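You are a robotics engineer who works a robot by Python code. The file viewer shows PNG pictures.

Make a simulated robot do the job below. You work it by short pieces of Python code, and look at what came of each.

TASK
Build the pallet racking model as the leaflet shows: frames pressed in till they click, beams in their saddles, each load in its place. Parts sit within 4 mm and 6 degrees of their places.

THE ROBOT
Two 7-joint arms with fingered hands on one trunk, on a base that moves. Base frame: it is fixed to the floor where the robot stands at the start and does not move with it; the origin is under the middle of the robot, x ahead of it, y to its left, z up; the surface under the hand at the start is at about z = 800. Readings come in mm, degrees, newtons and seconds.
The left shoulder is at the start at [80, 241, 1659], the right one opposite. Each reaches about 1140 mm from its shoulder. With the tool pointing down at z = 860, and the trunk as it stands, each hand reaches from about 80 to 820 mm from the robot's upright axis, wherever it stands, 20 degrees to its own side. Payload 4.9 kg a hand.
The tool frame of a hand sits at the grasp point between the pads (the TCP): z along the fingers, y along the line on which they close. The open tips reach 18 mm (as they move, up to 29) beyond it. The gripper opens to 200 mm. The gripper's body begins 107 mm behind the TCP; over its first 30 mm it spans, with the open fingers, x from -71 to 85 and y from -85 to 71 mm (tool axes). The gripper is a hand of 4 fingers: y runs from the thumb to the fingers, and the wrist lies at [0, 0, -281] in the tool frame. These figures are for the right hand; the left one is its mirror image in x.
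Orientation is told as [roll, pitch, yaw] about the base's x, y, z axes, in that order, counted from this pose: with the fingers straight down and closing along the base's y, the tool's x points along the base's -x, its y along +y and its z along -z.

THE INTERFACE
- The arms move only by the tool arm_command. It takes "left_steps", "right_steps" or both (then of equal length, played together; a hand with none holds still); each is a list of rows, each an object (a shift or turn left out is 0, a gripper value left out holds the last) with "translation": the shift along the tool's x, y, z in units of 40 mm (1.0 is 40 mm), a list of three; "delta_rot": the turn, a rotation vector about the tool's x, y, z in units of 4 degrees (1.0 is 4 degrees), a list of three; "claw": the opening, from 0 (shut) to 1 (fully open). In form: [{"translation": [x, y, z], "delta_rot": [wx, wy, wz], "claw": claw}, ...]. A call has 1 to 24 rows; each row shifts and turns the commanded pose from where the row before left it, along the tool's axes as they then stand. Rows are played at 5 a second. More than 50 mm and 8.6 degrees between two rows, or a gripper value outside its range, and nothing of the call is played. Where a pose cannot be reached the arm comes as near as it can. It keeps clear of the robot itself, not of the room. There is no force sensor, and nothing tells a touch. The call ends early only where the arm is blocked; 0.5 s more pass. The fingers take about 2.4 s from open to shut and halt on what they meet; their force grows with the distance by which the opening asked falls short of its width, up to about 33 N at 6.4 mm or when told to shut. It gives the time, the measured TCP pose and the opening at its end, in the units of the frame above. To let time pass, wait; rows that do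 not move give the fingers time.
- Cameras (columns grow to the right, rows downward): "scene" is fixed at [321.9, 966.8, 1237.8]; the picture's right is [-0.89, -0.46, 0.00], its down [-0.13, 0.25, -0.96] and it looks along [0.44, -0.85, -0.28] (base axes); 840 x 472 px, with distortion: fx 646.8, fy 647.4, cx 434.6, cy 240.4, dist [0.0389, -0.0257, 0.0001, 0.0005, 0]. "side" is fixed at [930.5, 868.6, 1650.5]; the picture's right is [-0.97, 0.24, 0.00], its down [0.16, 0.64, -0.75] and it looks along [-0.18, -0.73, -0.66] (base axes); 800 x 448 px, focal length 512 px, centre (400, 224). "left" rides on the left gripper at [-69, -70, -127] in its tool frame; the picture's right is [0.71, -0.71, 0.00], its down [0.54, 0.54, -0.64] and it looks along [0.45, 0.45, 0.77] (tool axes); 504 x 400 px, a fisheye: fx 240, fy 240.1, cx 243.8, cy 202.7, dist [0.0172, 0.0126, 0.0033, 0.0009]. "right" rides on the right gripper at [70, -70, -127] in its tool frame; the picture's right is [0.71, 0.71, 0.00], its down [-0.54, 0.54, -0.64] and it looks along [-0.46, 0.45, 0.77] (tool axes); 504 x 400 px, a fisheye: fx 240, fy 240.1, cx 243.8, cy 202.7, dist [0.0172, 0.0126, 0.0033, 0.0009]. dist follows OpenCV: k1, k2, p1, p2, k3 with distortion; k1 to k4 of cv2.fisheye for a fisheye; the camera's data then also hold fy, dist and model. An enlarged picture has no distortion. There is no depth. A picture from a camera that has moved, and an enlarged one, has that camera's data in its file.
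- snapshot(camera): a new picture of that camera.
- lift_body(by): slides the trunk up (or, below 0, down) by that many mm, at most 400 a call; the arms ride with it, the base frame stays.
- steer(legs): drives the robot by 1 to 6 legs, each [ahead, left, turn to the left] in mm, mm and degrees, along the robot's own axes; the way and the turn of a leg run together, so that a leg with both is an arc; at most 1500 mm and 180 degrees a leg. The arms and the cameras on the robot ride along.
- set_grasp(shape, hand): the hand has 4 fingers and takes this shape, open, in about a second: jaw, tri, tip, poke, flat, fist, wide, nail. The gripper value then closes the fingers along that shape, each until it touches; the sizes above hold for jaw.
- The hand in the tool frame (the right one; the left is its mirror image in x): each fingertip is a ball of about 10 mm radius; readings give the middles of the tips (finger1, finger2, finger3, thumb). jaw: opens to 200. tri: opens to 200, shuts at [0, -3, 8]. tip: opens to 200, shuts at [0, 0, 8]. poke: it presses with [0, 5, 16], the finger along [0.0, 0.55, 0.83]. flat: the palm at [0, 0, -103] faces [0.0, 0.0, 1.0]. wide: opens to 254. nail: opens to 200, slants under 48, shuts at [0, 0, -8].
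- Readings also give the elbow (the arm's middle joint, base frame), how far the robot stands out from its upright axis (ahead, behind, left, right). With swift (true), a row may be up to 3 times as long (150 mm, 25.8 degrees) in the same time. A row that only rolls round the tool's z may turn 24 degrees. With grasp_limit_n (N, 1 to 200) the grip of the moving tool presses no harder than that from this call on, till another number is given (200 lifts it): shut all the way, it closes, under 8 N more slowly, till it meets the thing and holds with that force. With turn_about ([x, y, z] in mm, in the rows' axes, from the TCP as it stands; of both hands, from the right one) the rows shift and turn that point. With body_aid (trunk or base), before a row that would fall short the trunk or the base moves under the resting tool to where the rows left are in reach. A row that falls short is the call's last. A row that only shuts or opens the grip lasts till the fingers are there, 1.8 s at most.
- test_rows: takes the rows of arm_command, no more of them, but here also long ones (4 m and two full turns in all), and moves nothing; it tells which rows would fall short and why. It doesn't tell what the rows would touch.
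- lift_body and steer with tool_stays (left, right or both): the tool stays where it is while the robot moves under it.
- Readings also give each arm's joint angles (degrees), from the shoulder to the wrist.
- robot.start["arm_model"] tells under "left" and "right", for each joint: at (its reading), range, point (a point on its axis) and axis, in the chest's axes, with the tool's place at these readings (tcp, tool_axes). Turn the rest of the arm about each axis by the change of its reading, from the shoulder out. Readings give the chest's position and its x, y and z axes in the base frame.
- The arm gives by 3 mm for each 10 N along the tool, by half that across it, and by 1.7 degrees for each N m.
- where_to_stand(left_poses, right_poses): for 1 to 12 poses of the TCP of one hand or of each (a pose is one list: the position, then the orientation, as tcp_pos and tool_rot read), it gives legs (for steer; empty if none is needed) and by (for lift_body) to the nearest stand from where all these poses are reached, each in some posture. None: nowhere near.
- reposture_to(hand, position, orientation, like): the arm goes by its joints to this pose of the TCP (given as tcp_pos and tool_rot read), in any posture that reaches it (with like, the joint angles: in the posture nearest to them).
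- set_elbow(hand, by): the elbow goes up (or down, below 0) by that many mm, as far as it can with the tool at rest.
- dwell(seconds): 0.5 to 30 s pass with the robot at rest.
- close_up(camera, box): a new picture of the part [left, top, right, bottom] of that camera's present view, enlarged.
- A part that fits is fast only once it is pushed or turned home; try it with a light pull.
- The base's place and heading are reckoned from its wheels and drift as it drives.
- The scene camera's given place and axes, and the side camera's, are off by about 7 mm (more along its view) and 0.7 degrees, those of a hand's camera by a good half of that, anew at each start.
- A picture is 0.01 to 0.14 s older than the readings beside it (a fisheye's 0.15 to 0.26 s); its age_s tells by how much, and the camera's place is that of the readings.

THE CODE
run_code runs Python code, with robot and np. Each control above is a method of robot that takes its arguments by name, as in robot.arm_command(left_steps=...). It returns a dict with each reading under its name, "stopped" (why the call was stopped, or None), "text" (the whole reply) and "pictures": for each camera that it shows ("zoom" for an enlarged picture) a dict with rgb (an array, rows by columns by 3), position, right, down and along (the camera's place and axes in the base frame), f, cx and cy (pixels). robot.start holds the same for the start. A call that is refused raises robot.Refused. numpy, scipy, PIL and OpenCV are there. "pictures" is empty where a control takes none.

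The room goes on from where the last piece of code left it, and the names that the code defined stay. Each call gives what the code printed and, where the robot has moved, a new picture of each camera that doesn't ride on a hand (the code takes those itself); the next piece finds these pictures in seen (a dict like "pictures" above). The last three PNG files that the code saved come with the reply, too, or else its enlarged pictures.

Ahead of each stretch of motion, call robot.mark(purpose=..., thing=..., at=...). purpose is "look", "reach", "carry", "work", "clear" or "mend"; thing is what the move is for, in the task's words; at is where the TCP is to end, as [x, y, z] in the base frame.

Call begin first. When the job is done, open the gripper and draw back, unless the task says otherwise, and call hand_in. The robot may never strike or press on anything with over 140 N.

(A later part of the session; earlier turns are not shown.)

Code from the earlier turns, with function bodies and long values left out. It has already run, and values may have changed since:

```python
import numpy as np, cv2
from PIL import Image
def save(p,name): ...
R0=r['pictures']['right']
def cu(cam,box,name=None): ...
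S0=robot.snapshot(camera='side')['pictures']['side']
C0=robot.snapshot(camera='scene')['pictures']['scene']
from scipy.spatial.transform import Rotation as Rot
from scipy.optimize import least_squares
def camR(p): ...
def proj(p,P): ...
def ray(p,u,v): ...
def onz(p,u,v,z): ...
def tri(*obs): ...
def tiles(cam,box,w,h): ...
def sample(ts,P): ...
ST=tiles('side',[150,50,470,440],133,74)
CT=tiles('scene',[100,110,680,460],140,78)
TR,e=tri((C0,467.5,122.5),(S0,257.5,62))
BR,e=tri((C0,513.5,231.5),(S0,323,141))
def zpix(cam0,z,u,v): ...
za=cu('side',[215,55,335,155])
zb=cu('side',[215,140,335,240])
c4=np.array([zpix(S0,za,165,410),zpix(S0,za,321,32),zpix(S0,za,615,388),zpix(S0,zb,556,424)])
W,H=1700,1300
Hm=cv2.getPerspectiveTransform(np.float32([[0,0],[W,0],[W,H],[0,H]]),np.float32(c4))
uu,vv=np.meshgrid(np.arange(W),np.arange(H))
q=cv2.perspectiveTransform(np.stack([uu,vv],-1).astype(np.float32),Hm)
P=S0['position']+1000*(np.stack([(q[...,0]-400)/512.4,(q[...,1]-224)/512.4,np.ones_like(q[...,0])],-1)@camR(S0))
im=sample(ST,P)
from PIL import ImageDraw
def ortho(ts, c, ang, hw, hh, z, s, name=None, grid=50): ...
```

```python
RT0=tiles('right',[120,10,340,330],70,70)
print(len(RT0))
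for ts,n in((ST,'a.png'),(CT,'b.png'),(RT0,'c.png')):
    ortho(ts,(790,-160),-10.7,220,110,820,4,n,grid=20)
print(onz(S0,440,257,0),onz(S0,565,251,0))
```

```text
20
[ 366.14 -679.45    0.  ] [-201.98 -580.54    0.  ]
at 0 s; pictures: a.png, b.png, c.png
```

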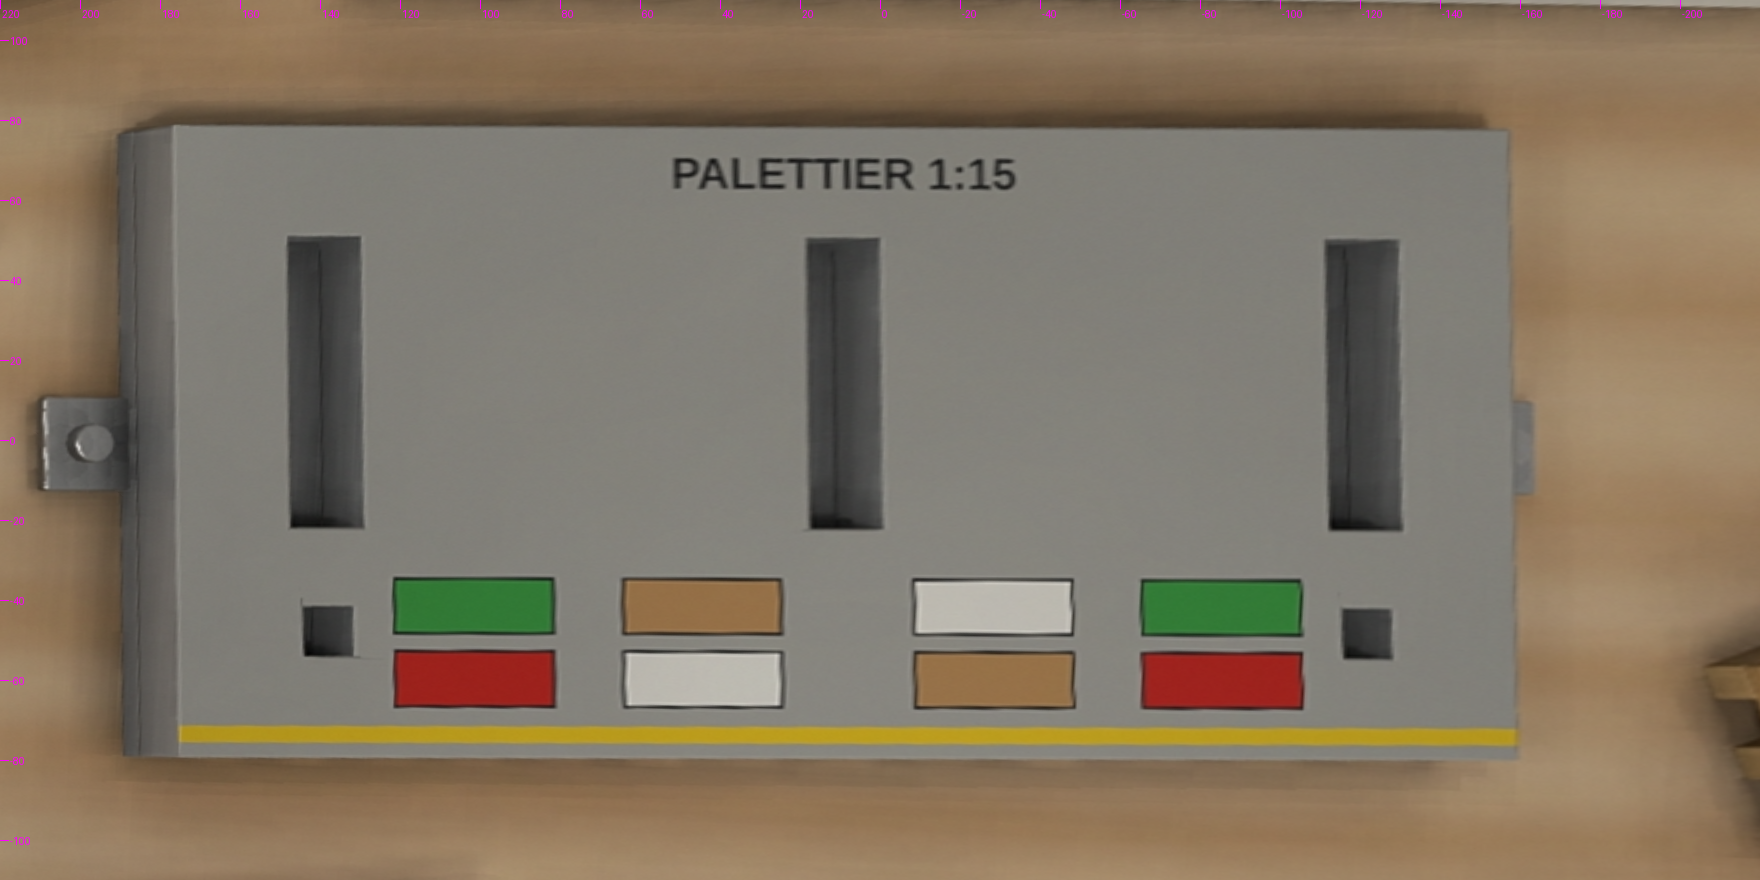

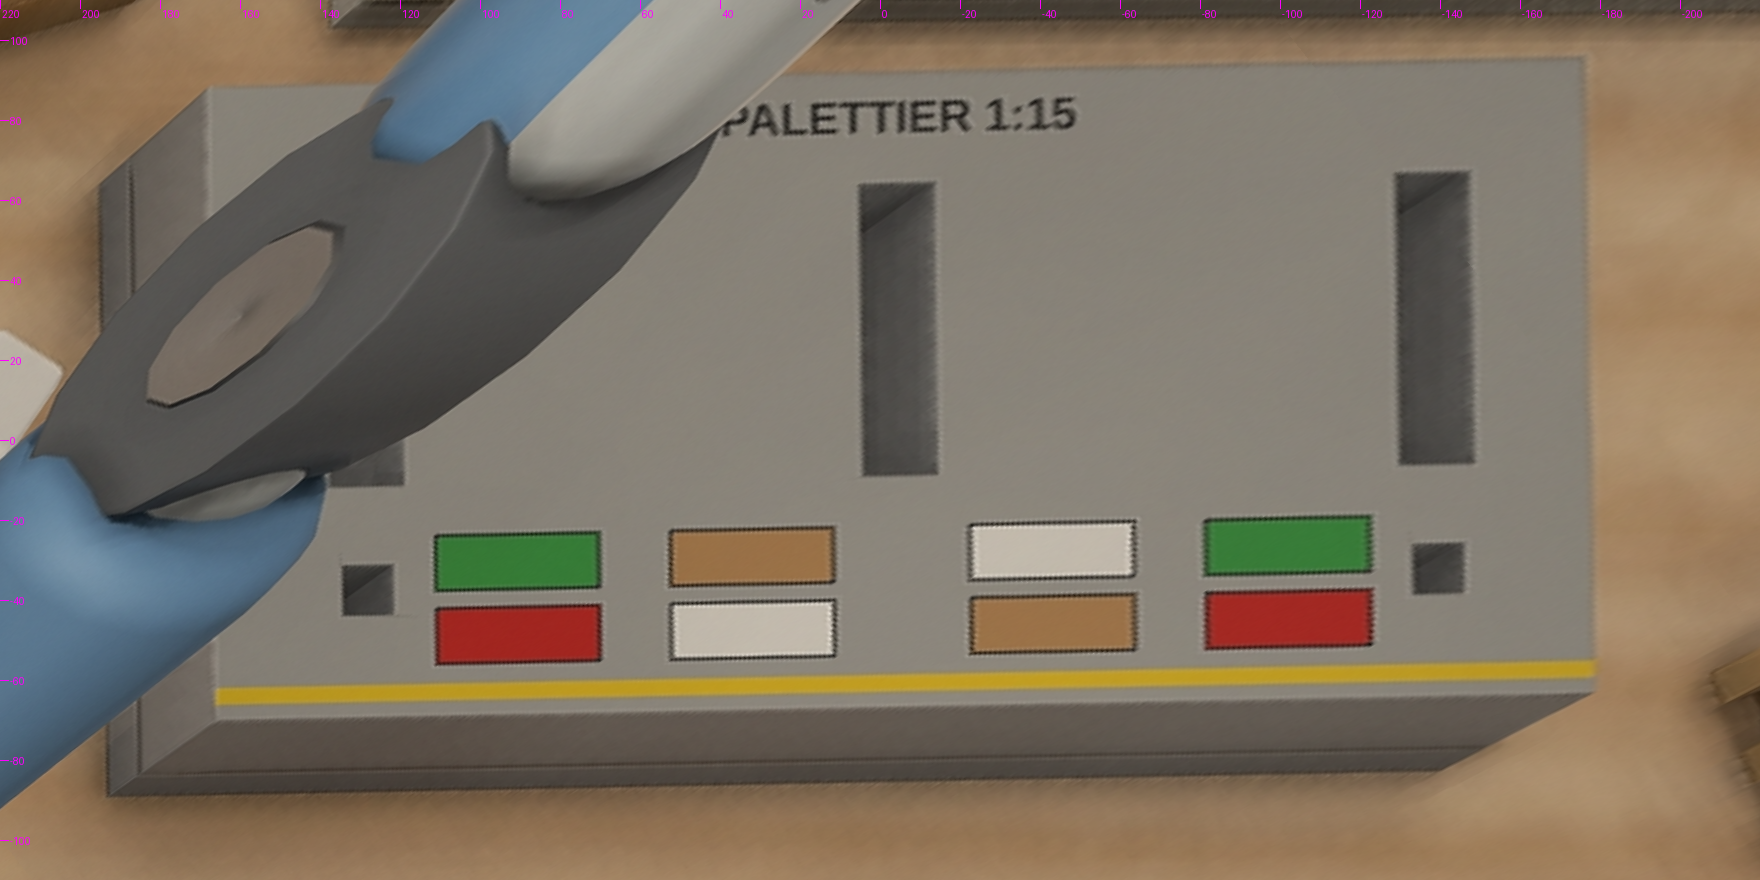

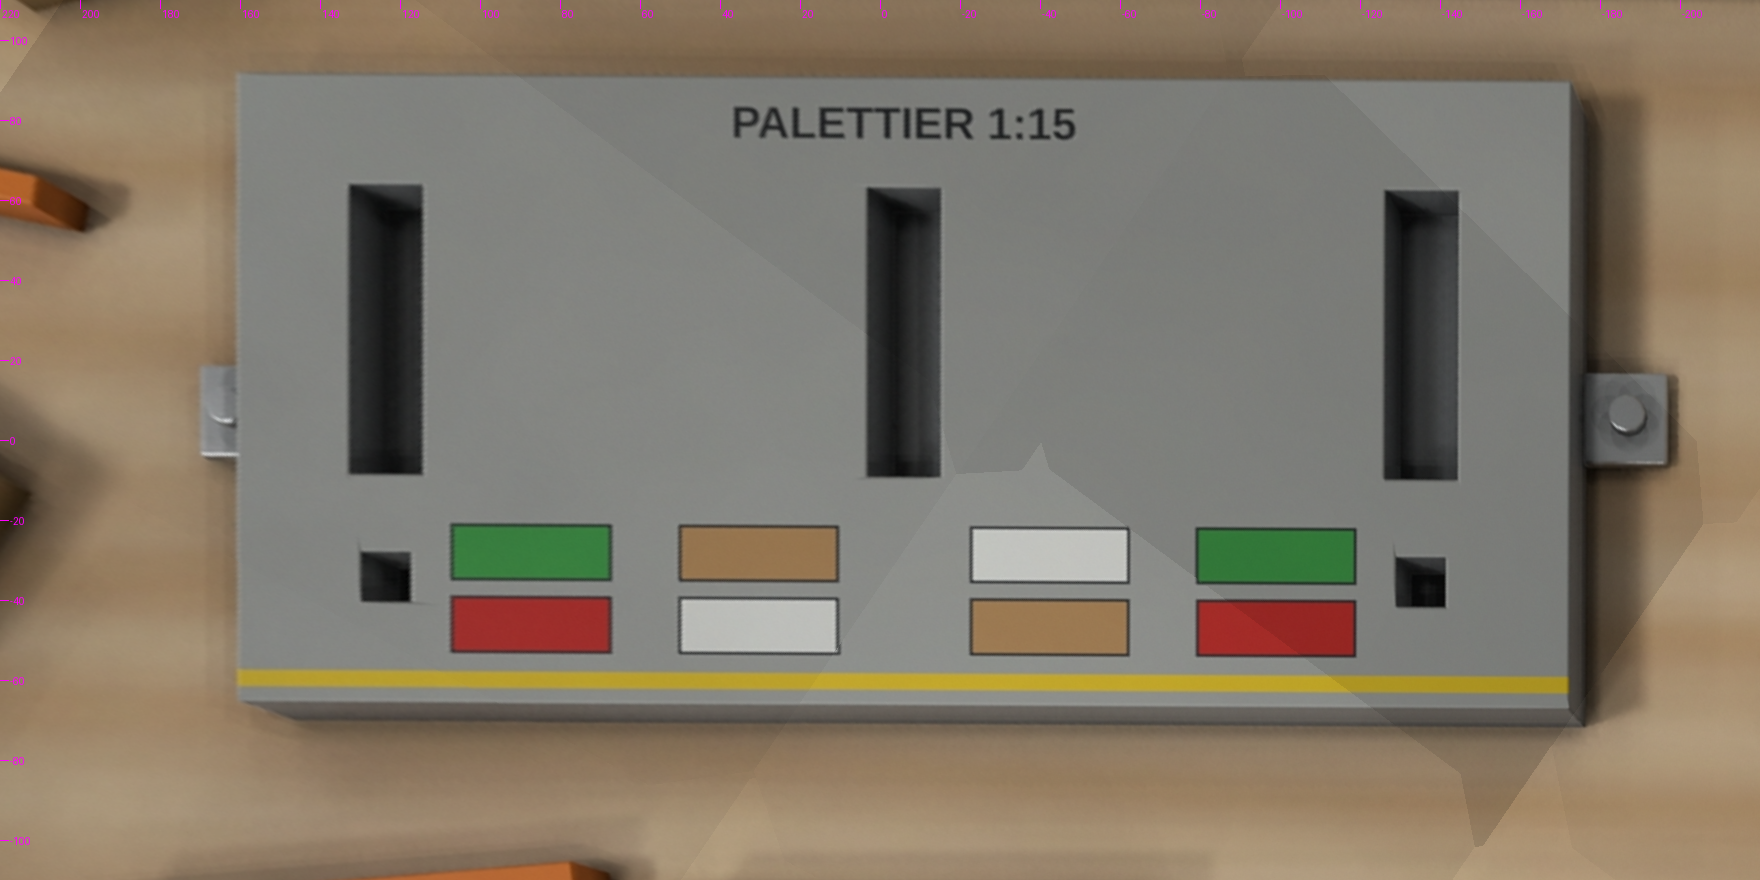

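```python
from scipy.ndimage import map_coordinates, gaussian_filter
def T_(R=None,t=(0,0,0)):
    T=np.eye(4); T[:3,3]=t
    if R is not None: T[:3,:3]=R
    return T
def Rz(d): return Rot.from_euler('z',d,degrees=True).as_matrix()
def Rv(v): return Rot.from_rotvec(np.radians(v)).as_matrix()
def T6(x): return T_(Rv(x[3:6]),x[:3])
def ap(T,P): return np.asarray(P,float)@T[:3,:3].T+T[:3,3]
inv=np.linalg.inv
def camT(p): return T_(camR(p).T,p['position'])
def setcam(p,T):
    q=dict(p); q['position']=T[:3,3].copy(); q['right'],q['down'],q['along']=T[:3,0].copy(),T[:3,1].copy(),T[:3,2].copy(); return q
def recam(ts,T): return [setcam(t,T) for t in ts]
def rect_edges(a0,a1,b0,b1,z=0,kind='g'):
    c=[(a0,b0,z),(a1,b0,z),(a1,b1,z),(a0,b1,z)]
    return [(np.array(c[i],float),np.array(c[(i+1)%4],float),kind) for i in range(4)]
def plate_edges(g):
    sa,sb,ha,hw,m1,m2,mb1,mb2,mw,mh,pa0,pa1,pb=g
    E=[]
    for b in(-130,0,130): E+=rect_edges(-sa,sa,b-sb,b+sb)
    for b in(-130,130): E+=rect_edges(ha-hw,ha+hw,b-hw,b+hw)
    for a in(m1,m2):
        for b in(-mb2,-mb1,mb1,mb2): E+=rect_edges(a-mh,a+mh,b-mw,b+mw,0,'l')
    E+=rect_edges(pa0,pa1,-pb,pb)
    return E
G0=np.array([36.25,9.25,-62.2,6.25,-55.6,-74,36.5,93.5,20,7,-93.6,64,167])
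def samples(E,step=4,mar=1.2):
    out=[]
    for i,(p,q,k) in enumerate(E):
        L=np.linalg.norm(q-p)
        if L<2*mar+.3: continue
        n=max(2,int((L-2*mar)/step)+1)
        for s in np.linspace(mar/L,1-mar/L,n): out.append((i,s))
    return out
def epts(E,S):
    P0=np.array([E[i][0] for i,s in S]);P1=np.array([E[i][1] for i,s in S]); s=np.array([s for i,s in S])[:,None]
    D=P1-P0; return P0+s*D, D/np.linalg.norm(D,axis=1,keepdims=True)
def fimg(t):
    return cv2.GaussianBlur(t['rgb'].astype(np.float32),(0,0),0.9)
def find_edges(ts,P,D,kinds,rng,thr=3.0):
    """ts: pinhole tiles of one camera pose; returns idx, rays in the camera frame"""
    N=len(P); best=np.full(N,-1e9); bi=np.zeros(N,int)
    for j,t in enumerate(ts):
        uv=proj(t,P); H,W=t['rgb'].shape[:2]
        s=np.minimum(np.minimum(uv[:,0],W-uv[:,0]),np.minimum(uv[:,1],H-uv[:,1])); m=s>best; best[m]=s[m]; bi[m]=j
    idx=[];rays=[];st=[]
    for j,t in enumerate(ts):
        ii=np.where((bi==j)&(best>6))[0]
        if not len(ii): continue
        im=fimg(t); uv=proj(t,P[ii]); d=proj(t,P[ii]+D[ii]*.5)-uv; ln=np.linalg.norm(d,axis=1,keepdims=True); d/=ln+1e-9; n=np.stack([-d[:,1],d[:,0]],1)
        pxmm=t['f']/np.linalg.norm(P[ii]-t['position'],axis=1)
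        K=int(np.ceil(rng*pxmm.max()*2))+4; o=np.arange(-K,K+1)*.5; prof=0
        for w in(-2,-1,0,1,2):
            q=(uv[:,None]+o[None,:,None]*n[:,None]+w*d[:,None]-.5).astype(np.float32)
            prof=prof+cv2.remap(im,q[...,0],q[...,1],cv2.INTER_CUBIC,borderMode=cv2.BORDER_REPLICATE)/5
        g=np.linalg.norm(np.gradient(prof,axis=1),axis=2)*2
        lum=prof.max(2); ll=np.zeros_like(lum); ll[:,4:-4]=np.minimum(lum[:,:-8],lum[:,8:])-lum[:,4:-4]
        for r,i in enumerate(ii):
            sc=(ll[r] if kinds[i]=='l' else g[r]).copy(); lim=max(rng*pxmm[r],1.5)
            w=sc*np.exp(-.5*(o/(lim*.9))**2); pk=np.zeros(len(o),bool); pk[1:-1]=(sc[1:-1]>=sc[:-2])&(sc[1:-1]>sc[2:]); w[~pk|(np.abs(o)>lim)]=0
            k=w.argmax()
            if w[k]<=0 or sc[k]<thr: continue
            den=sc[k-1]-2*sc[k]+sc[k+1]; off=o[k]+.5*(.5*(sc[k-1]-sc[k+1])/den if den<0 else 0)
            p=uv[r]+off*n[r]; v=np.array([(p[0]-t['cx'])/t['f'],(p[1]-t['cy'])/t['f'],1]); idx.append(i); rays.append(v/np.linalg.norm(v)); st.append(sc[k])
    return np.array(idx,int),np.array(rays).reshape(-1,3)
def eres(Tc,P,D,rays):
    r=rays@Tc[:3,:3].T; n=np.cross(r,D); n/=np.linalg.norm(n,axis=1,keepdims=True)+1e-9
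    return ((P-Tc[:3,3])*n).sum(1)
def fit_cam(ts,Tc,E,rngs=(3,1.5,.8),prior=None,ret=False):
    S=samples(E); P,D=epts(E,S); kinds=[E[i][2] for i,s in S]; c=P.mean(0)
    for rng in rngs:
        idx,rays=find_edges(recam(ts,Tc),P,D,kinds,rng)
        mk=lambda x:T_(t=c)@T6(x)@T_(t=-c)@Tc
        f=lambda x:np.r_[eres(mk(x),P[idx],D[idx],rays),x*1e-2]
        s=least_squares(f,np.zeros(6),loss='cauchy',f_scale=max(.1,rng/6)); Tc=mk(s.x)
    res=s.fun[:-6]
    return (Tc,np.median(np.abs(res)),len(idx),len(P))+((idx,rays) if ret else ())
def opt(u,v):  # pixel of the plate ortho pictures -> base point
    a=Rz(-10.7); return np.array([790,-160,820])+a@np.array([110-v/4,220-u/4,0])
def pnp(cam,pairs):
    Pm=np.array([p for p,_ in pairs],float); R=np.array([camR(cam)@(opt(*q)-cam['position']) for _,q in pairs]); R/=np.linalg.norm(R,axis=1,keepdims=True)
    TP=T_(Rz(-11),opt(900,332)); T0=inv(TP)@camT(cam)
    def f(x):
        T=T6(x)@T0; return np.r_[np.cross(R@T[:3,:3].T,Pm-T[:3,3]).ravel(),x*.01]
    s=least_squares(f,np.zeros(6)); return T6(s.x)@T0
pts=[(64,167,0),(64,-167,0),(-93.6,-167,0),(-93.6,167,0)]
TS=pnp(S0,list(zip(pts,[(173,125),(1509,129),(1519,759),(179,756)])))
TC=pnp(C0,list(zip(pts,[(208,88),(1585,58),(1596,691),(216,720)])))
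TR0=pnp(R0,list(zip(pts,[(237,73),(1570,82),(1568,708),(237,701)])))
E=plate_edges(G0)
o1=fit_cam(ST,TS,E,ret=True);o2=fit_cam(CT,TC,E,ret=True);o3=fit_cam(RT0,TR0,E,ret=True)
for o,c in((o1,S0),(o2,C0),(o3,R0)):
    TP=camT(c)@inv(o[0]); print(o[1:4],TP[:3,3],Rot.from_matrix(TP[:3,:3]).as_euler('xyz',degrees=True))
S=samples(E)
def f(x):
    P,D=epts(plate_edges(x[18:]),S)
    return np.concatenate([eres(T6(x[6*i:6*i+6])@o[0],P[o[4]],D[o[4]],o[5]) for i,o in enumerate((o1,o2,o3))])
s=least_squares(f,np.r_[np.zeros(18),G0],loss='cauchy',f_scale=.1); G1=s.x[18:]; print(G1,np.median(np.abs(s.fun)))
for i,(o,c) in enumerate(((o1,S0),(o2,C0),(o3,R0))):
    TP=camT(c)@inv(T6(s.x[6*i:6*i+6])@o[0]); print(TP[:3,3],Rot.from_matrix(TP[:3,:3]).as_euler('xyz',degrees=True))
TS,TC,TR0=[T6(s.x[6*i:6*i+6])@o[0] for i,o in enumerate((o1,o2,o3))]
```

```text
(np.float64(0.07422236199682608), 614, 614) [ 805.78 -151.57  821.87] [  0.18   0.74 -10.84]
(np.float64(0.08305387554497656), 535, 614) [ 810.   -154.84  825.41] [ -0.42   0.17 -10.15]
(np.float64(0.10781535403266673), 614, 614) [ 817.11 -169.35  817.29] [  0.22  -0.04 -10.89]
[ 36.33   9.24 -62.01   6.28 -55.62 -73.75  36.56  93.61  19.81   6.89 -93.5   63.81 167.46] 0.055414712224319373
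[ 806.06 -149.54  823.53] [  0.26   0.71 -10.84]
[ 809.56 -153.75  825.83] [ -0.36   0.12 -10.06]
[ 817.26 -169.12  817.08] [  0.17  -0.3  -10.91]
at 0 s; pictures: none, as the robot has not moved
```

```python
def crop(ts,P,hw,hh=None,s=6,name=None,up=(0,0,1)):
    hh=hh or hw; o=ts[0]['position']; al=np.asarray(P,float)-o; d=np.linalg.norm(al); al/=d
    r=np.cross(al,up); r/=np.linalg.norm(r); dn=np.cross(al,r)
    W=int(2*hw*s);H=int(2*hh*s); f=d*s
    uu,vv=np.meshgrid(np.arange(W)+.5,np.arange(H)+.5)
    Q=o+al*d+((uu-W/2)/s)[...,None]*r+((vv-H/2)/s)[...,None]*dn
    v=dict(position=o.copy(),right=r,down=dn,along=al,f=f,cx=W/2,cy=H/2,rgb=sample(ts,Q))
    if name: save(v,name)
    return v
STp=recam(ST,TS); CTp=recam(CT,TC); RTp=recam(RT0,TR0)
va=crop(STp,(205,400,80),110,150,4.5,'a.png'); vb=crop(CTp,(205,400,80),130,135,5,'b.png')
```

```text
at 0 s; pictures: a.png, b.png
```

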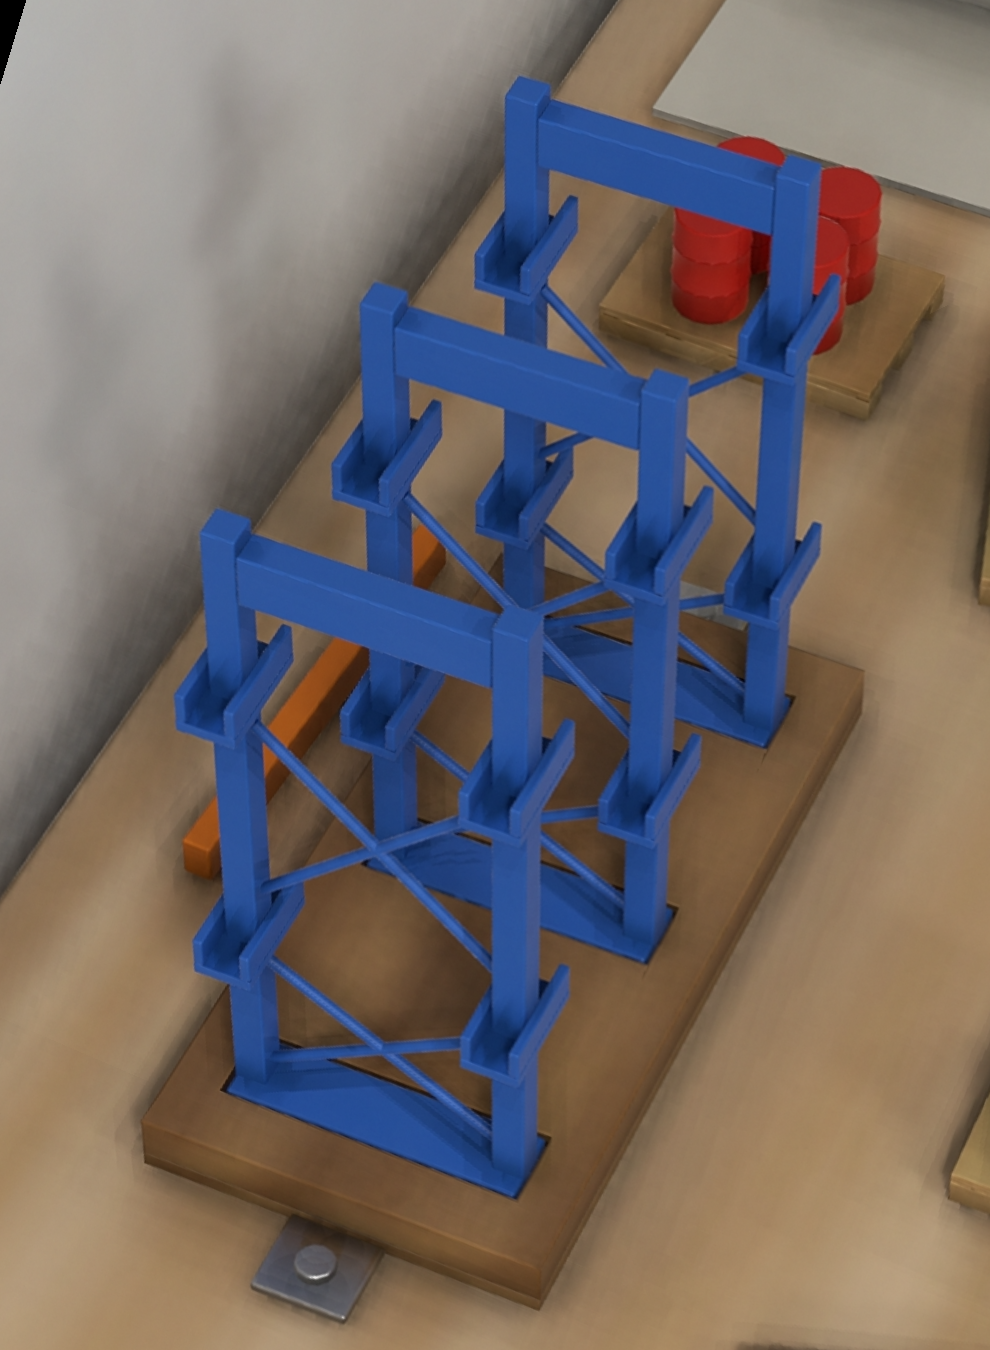

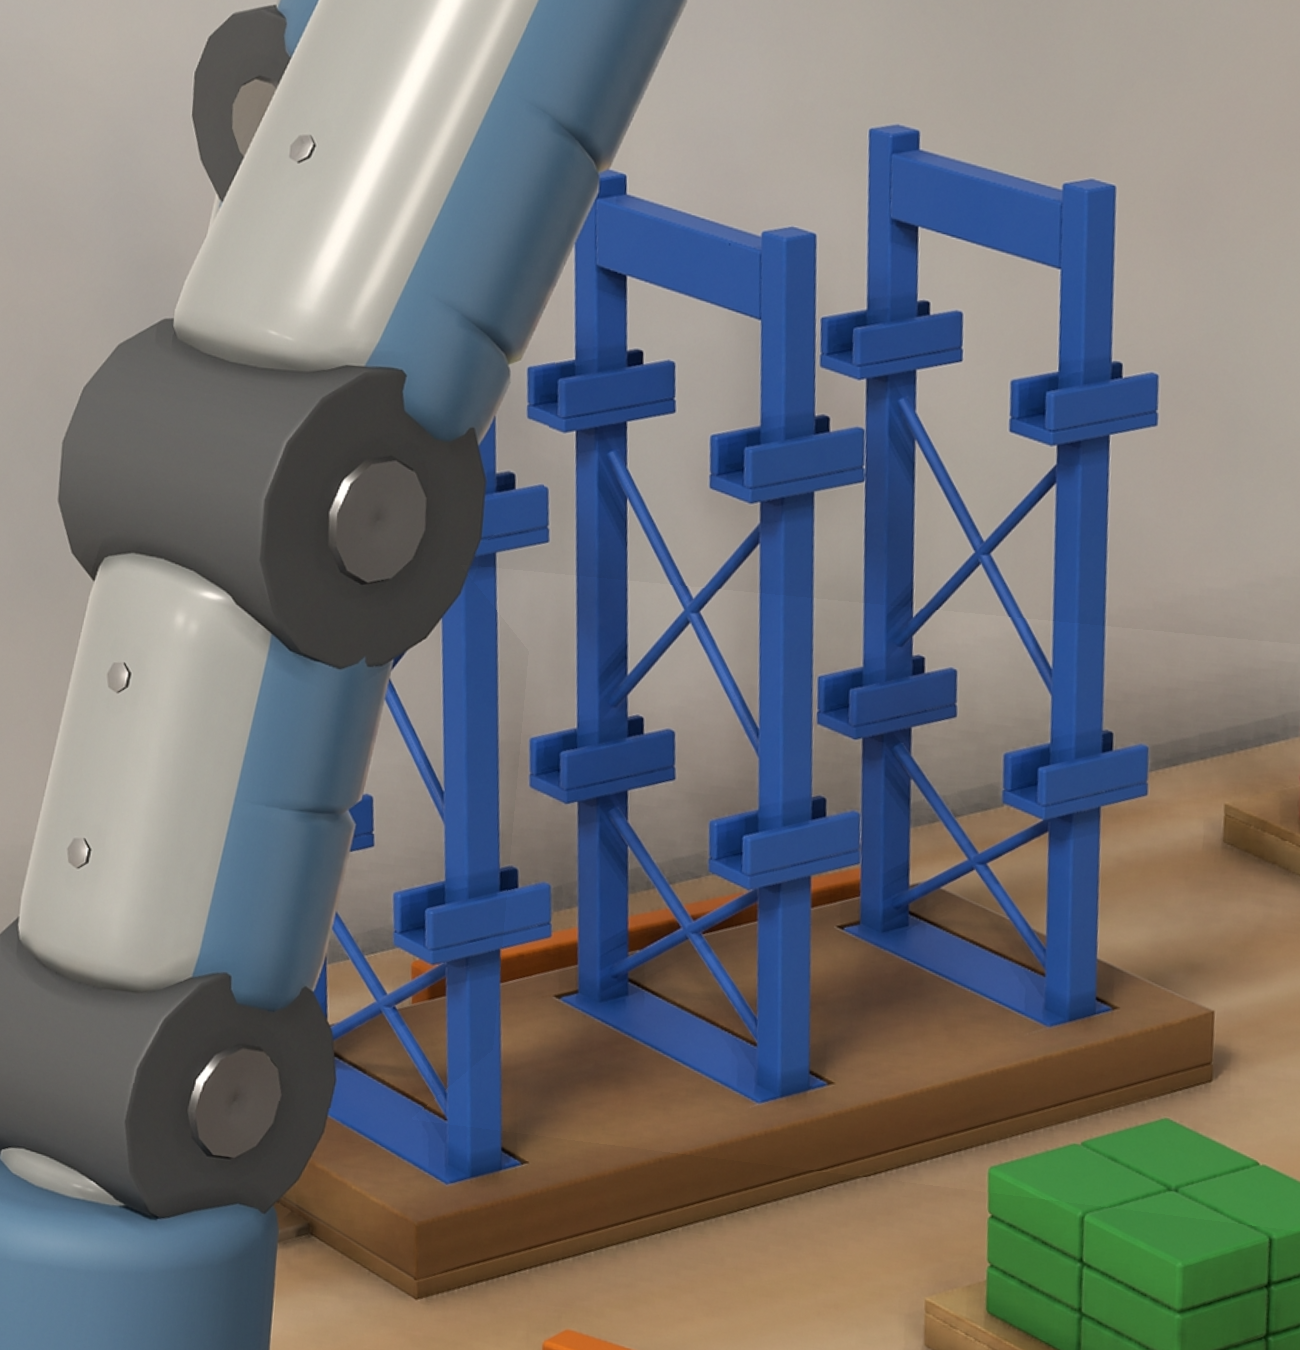

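```python
for n,a,b in [('F3 rear top',(529,88),(894,130)),('F3 front top',(799,166),(1089,185)),('F2 front top',(665,380),(789,232)),
 ('holder FL top',(541,1270),(416,1220)),('holder FL bot',(540,1308),(416,1297)),('holder FR top',(864,671),(1214,1012)),
 ('F3 up front saddle near-bottom corner',(803,378),(1046,445)),('F3 same top',(797,343),(1053,388)),('far top',(839,278),(1158,375)),('F3 low saddle',(783,623),(1038,819)),
 ('F3 rear up saddle',(536,297),(854,378)),('rear other corner',(476,284),(821,363)),('F1 low',(524,1080),(426,963)),('F3 foot corner',(765,746),(1050,1024)),('F2 foot',(647,960),(760,1100)),('F1 foot',(516,1197),(449,1182)),
 ('bar top',(776,177),(1060,207)),('bar bottom',(774,231),(1059,267)),('beam end top',(205,853),(422,967))]:
    print(n,*tri((va,*a),(vb,*b)))
```

```text
F3 rear top [234.07 318.03 176.07] [0.13, 0.13]
F3 front top [170.38 317.9  176.03] [0.24, 0.24]
F2 front top [170.52 391.55 176.07] [0.15, 0.15]
holder FL top [152.1  491.25   2.26] [0.66, 0.66]
holder FL bot [152.67 490.76 -13.58] [0.31, 0.31]
holder FR top [153.13 293.96   0.93] [0.32, 0.32]
F3 up front saddle near-bottom corner [161.94 332.77 127.78] [1.69, 1.69]
F3 same top [163.48 331.46 138.06] [0.32, 0.32]
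far top [163.27 305.35 136.51] [0.37, 0.37]
F3 low saddle [162.61 332.53  49.07] [1.33, 1.33]
F3 rear up saddle [226.52 332.2  127.54] [1.29, 1.29]
rear other corner [240.8  331.43 126.86] [0.03, 0.03]
F1 low [162.55 480.    49.04] [0.95, 0.95]
F3 foot corner [165.76 327.47   1.57] [0.44, 0.44]
F2 foot [165.53 401.18   1.78] [0.26, 0.26]
F1 foot [165.36 475.2    1.67] [0.6, 0.6]
bar top [175.46 319.92 171.58] [1.34, 1.34]
bar bottom [173.78 322.14 159.4 ] [0.4, 0.4]
beam end top [275.25 411.07  -1.71] [0.84, 0.84]
at 0 s; pictures: none, as the robot has not moved
```

```python
def box(a0,a1,b0,b1,z0,z1): return np.array([[a0,b0,z0],[a1,b1,z1]],float)
def box_edges(B):
    E=[]
    for ax in range(3):
        o=[i for i in range(3) if i!=ax]
        for i in(0,1):
            for j in(0,1):
                p=np.zeros(3);p[o[0]]=B[i,o[0]];p[o[1]]=B[j,o[1]];q=p.copy();p[ax]=B[0,ax];q[ax]=B[1,ax];E.append((p,q,'g'))
    return E
def boxes_edges(Bs): return [e for B in Bs for e in box_edges(B)]
def occluded(P,o,objs,eps=.25):
    occ=np.zeros(len(P),bool)
    for T,Bs in objs:
        Ti=inv(T); p=ap(Ti,P); d=ap(Ti,o)-p; d=np.where(np.abs(d)<1e-9,1e-9,d)
        for B in Bs:
            t0=(B[0]+eps-p)/d; t1=(B[1]-eps-p)/d
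            tn=np.minimum(t0,t1).max(1); tf=np.maximum(t0,t1).min(1); occ|=(tn<tf)&(tf>0)&(tn<1)
    return occ
FG=np.array([32,4,174,3.5,158,172,14,7.3,2,46,49,57,78,36,9.])
def frame_boxes(g=None):
    ua,uw,H,bw,b0,b1,sl,sw,wt,s0,s1,s2,dl,fa,fb=FG if g is None else g
    B=[box(-fa,fa,-fb,fb,-12,0),box(-ua+uw,ua-uw,-bw,bw,b0,b1)]
    for s in(-1,1):
        a=s*ua; B.append(box(a-uw,a+uw,-uw,uw,0,H))
        for d in(0,dl):
            B+=[box(a-sw,a+sw,-sl,sl,s0+d,s1+d),box(a-sw,a-sw+wt,-sl,sl,s1+d,s2+d),box(a+sw-wt,a+sw,-sl,sl,s1+d,s2+d)]
    return B
def draw(v,objs,name=None,col=(255,255,0),occ=None,step=.7):
    im=v['rgb'].copy()
    for T,Bs in objs:
        E=boxes_edges(Bs); S=samples(E,step,0.01); P,D=epts(E,S); P=ap(T,P)
        P=P[~occluded(P,v['position'],objs if occ is None else occ)]; uv=proj(v,P).astype(int)
        m=(uv[:,0]>=0)&(uv[:,1]>=0)&(uv[:,0]<im.shape[1])&(uv[:,1]<im.shape[0]); im[uv[m,1],uv[m,0]]=col
    if name: Image.fromarray(im).save(name)
    return im
def observe(ts,T,Bs,occ,rng,step=2.5,thr=3.0,mask=None):
    E=boxes_edges(Bs); S=samples(E,step); P,D=epts(E,S); Pw=ap(T,P); Dw=D@T[:3,:3].T
    vis=~occluded(Pw,ts[0]['position'],occ)
    if mask is not None: vis&=mask(Pw,ts)
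    ii=np.where(vis)[0]
    if len(ii)==0: return [],np.zeros((0,3))
    idx,rays=find_edges(ts,Pw[ii],Dw[ii],['g']*len(ii),rng,thr)
    return [S[i] for i in ii[idx]],rays
def P2(a,b,z,yaw): return T_(Rz(yaw),(a,b,z))
HG=np.array([152.5,254,293.5,490.5,-13.5,1.7])
xs=np.array([202,318,1.7,0, 202,392,1.7,0, 202,466,1.7,0.])
def unpack(x):
    return [T6(x[0:6])@TS,T6(x[6:12])@TC],[P2(x[12+3*i],x[13+3*i],x[27],x[14+3*i]) for i in range(3)],x[21:27],x[28:]
x=np.r_[np.zeros(12),202,318,0,202,392,0,202,466,0,HG,1.7,FG]
Epl=plate_edges(G1); Spl=samples(Epl); Ppl,Dpl=epts(Epl,Spl); Kpl=[Epl[i][2] for i,s in Spl]
for rng in(1.5,1,.7,.5):
    cams,Fs,hg,fg=unpack(x); objs=[(T,frame_boxes(fg)) for T in Fs]+[(np.eye(4),[box(*hg)])]
    ob=[];pl=[]
    for ci,ts in enumerate((ST,CT)):
        tp=recam(ts,cams[ci]); pl.append(find_edges(tp,Ppl,Dpl,Kpl,.8))
        for oi,(T,Bs) in enumerate(objs): ob.append((ci,oi)+observe(tp,T,Bs,objs,rng,thr=2))
    def f(x):
        cams,Fs,hg,fg=unpack(x); Es=[boxes_edges(frame_boxes(fg))]*3+[box_edges(box(*hg))]; Ts=Fs+[np.eye(4)]; r=[]
        for ci,(idx,rays) in enumerate(pl): r.append(eres(cams[ci],Ppl[idx],Dpl[idx],rays))
        for ci,oi,S,rays in ob:
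            P,D=epts(Es[oi],S); r.append(eres(cams[ci],ap(Ts[oi],P),D@Ts[oi][:3,:3].T,rays))
        return np.concatenate(r+[(x[28:]-FG)*.05])
    s=least_squares(f,x,loss='cauchy',f_scale=rng/4,max_nfev=12); x=s.x; print(np.median(np.abs(s.fun)),x[:12],x[12:28],x[28:])
cams,Fs,hg,fg=unpack(x); objs=[(T,frame_boxes(fg)) for T in Fs]+[(np.eye(4),[box(*hg)])]
draw(crop(recam(ST,cams[0]),(205,400,80),110,150,4.5),objs,'a.png');draw(crop(recam(CT,cams[1]),(205,400,80),130,135,5),objs,'b.png');
```

```text
0.11711347272836292 [ 0.01  0.16  0.11  0.05  0.06 -0.   -1.32  2.17  0.89  0.04  0.    0.06] [201.86 319.22  -0.01 201.85 393.01  -0.04 201.9  466.83   0.11 152.74 253.48 294.56 491.6  -13.97   1.5    1.45] [ 31.99   3.78 175.31   3.49 157.69 171.64  13.58   6.83   2.02  46.71  49.35  57.52  78.6   36.22   9.08]
0.09420632279500296 [ 0.02 -0.12 -0.13  0.02  0.06 -0.01 -1.71  2.76  1.14  0.06  0.01  0.1 ] [201.69 319.57   0.02 201.67 393.38   0.03 201.71 467.13   0.1  152.67 253.09 294.67 491.71 -13.95   1.47   1.45] [ 31.98   3.76 175.51   3.53 157.87 171.65  13.51   6.76   2.17  46.8   49.48  57.51  78.67  36.06   8.92]
0.08399534388988172 [ 0.02 -0.07 -0.09  0.02  0.06 -0.01 -1.82  2.9   1.21  0.07  0.03  0.12] [201.73 319.59   0.05 201.71 393.39   0.06 201.75 467.15   0.12 152.68 253.09 294.7  491.74 -13.97   1.46   1.38] [ 31.97   3.76 175.6    3.53 157.95 171.72  13.51   6.74   2.19  46.82  49.53  57.45  78.71  35.83   8.88]
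0.07713795634435883 [ 0.01 -0.01 -0.05  0.02  0.06 -0.01 -1.87  2.96  1.24  0.08  0.03  0.12] [201.74 319.61   0.07 201.72 393.42   0.06 201.75 467.17   0.13 152.67 253.11 294.73 491.78 -13.95   1.48   1.38] [ 31.97   3.76 175.6    3.52 157.97 171.74  13.52   6.78   2.26  46.86  49.55  57.4   78.69  35.82   8.87]
at 0 s; pictures: a.png, b.png
```

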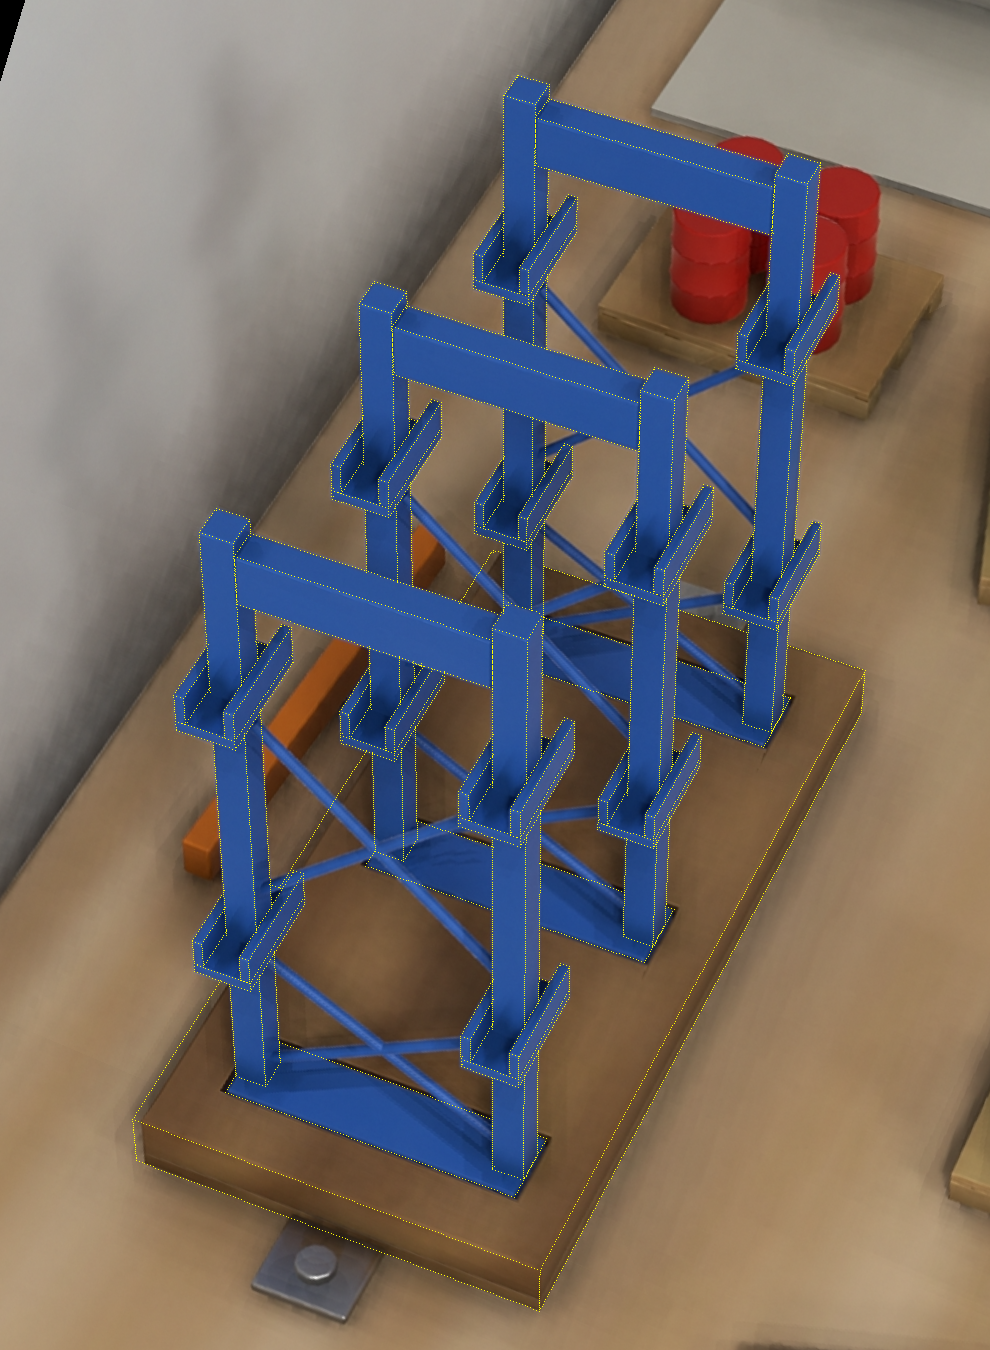

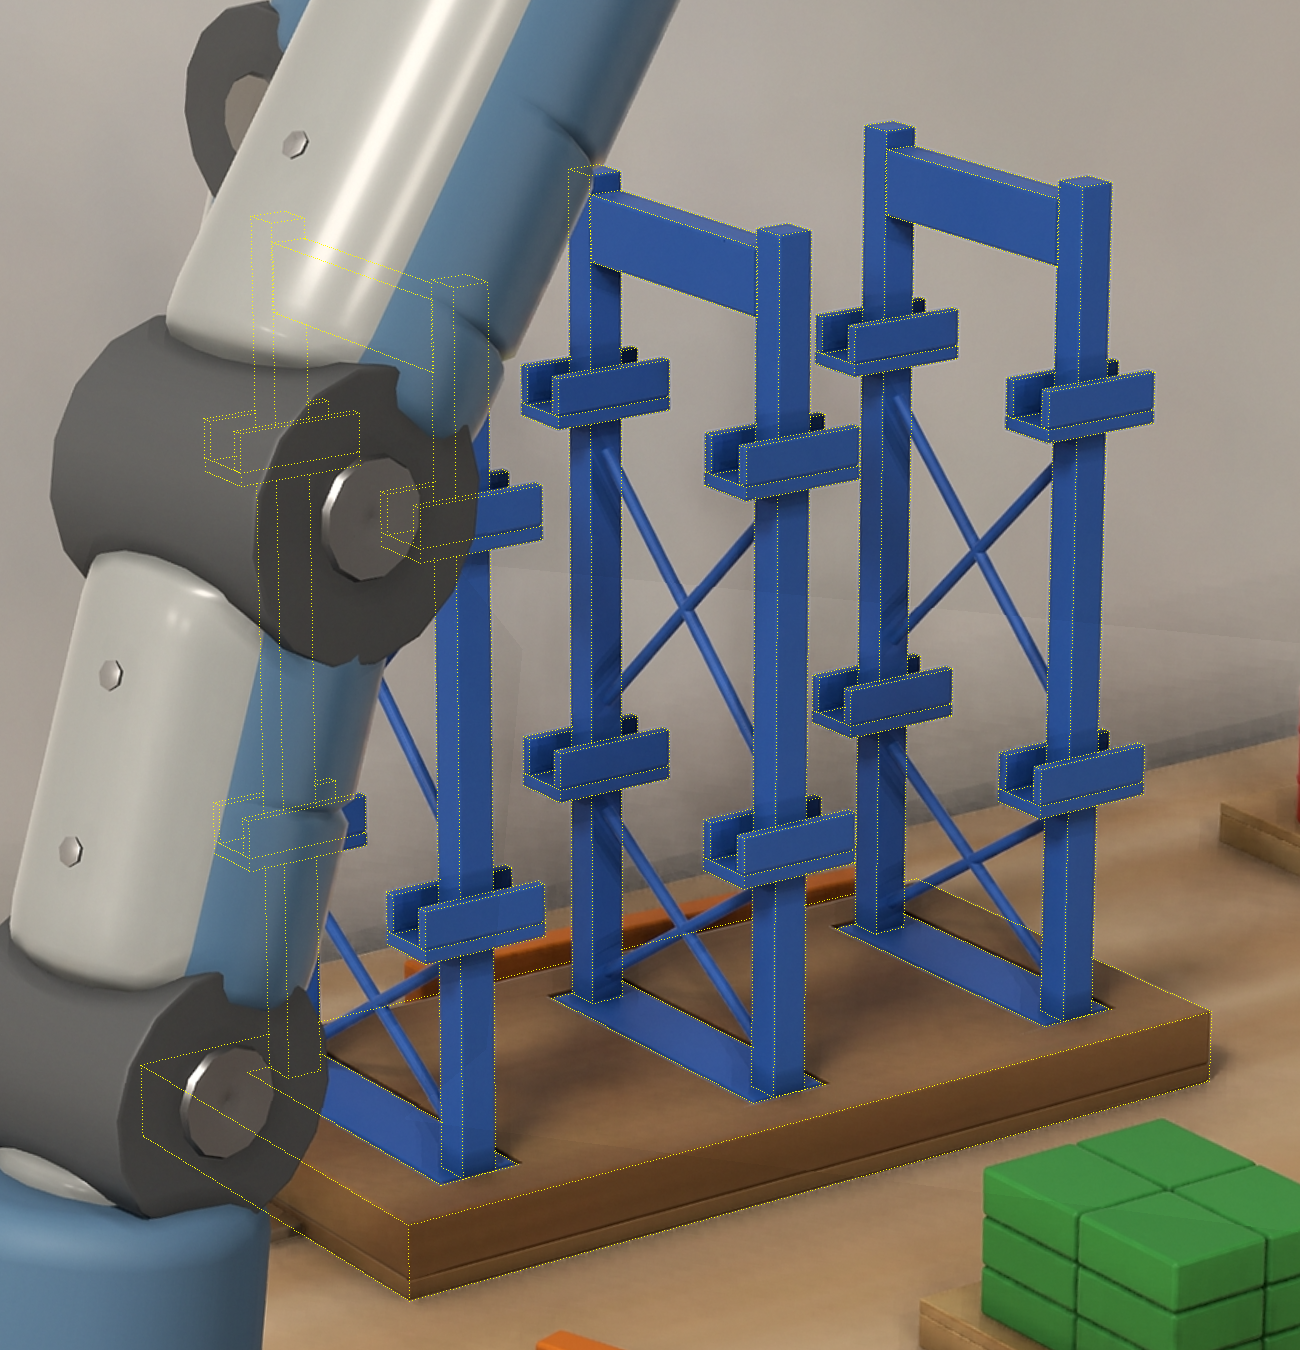

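```python
TS,TC=cams; FG=fg.copy(); STp=recam(ST,TS); CTp=recam(CT,TC)
va=crop(STp,(-110,440,0),130,120,6,'a.png'); vb=crop(CTp,(-110,440,0),130,90,6,'b.png'); vc=crop(RTp,(-110,-330,0),170,130,5,'c.png',up=(1,0,0))
```

```text
at 0 s; pictures: a.png, b.png, c.png
```

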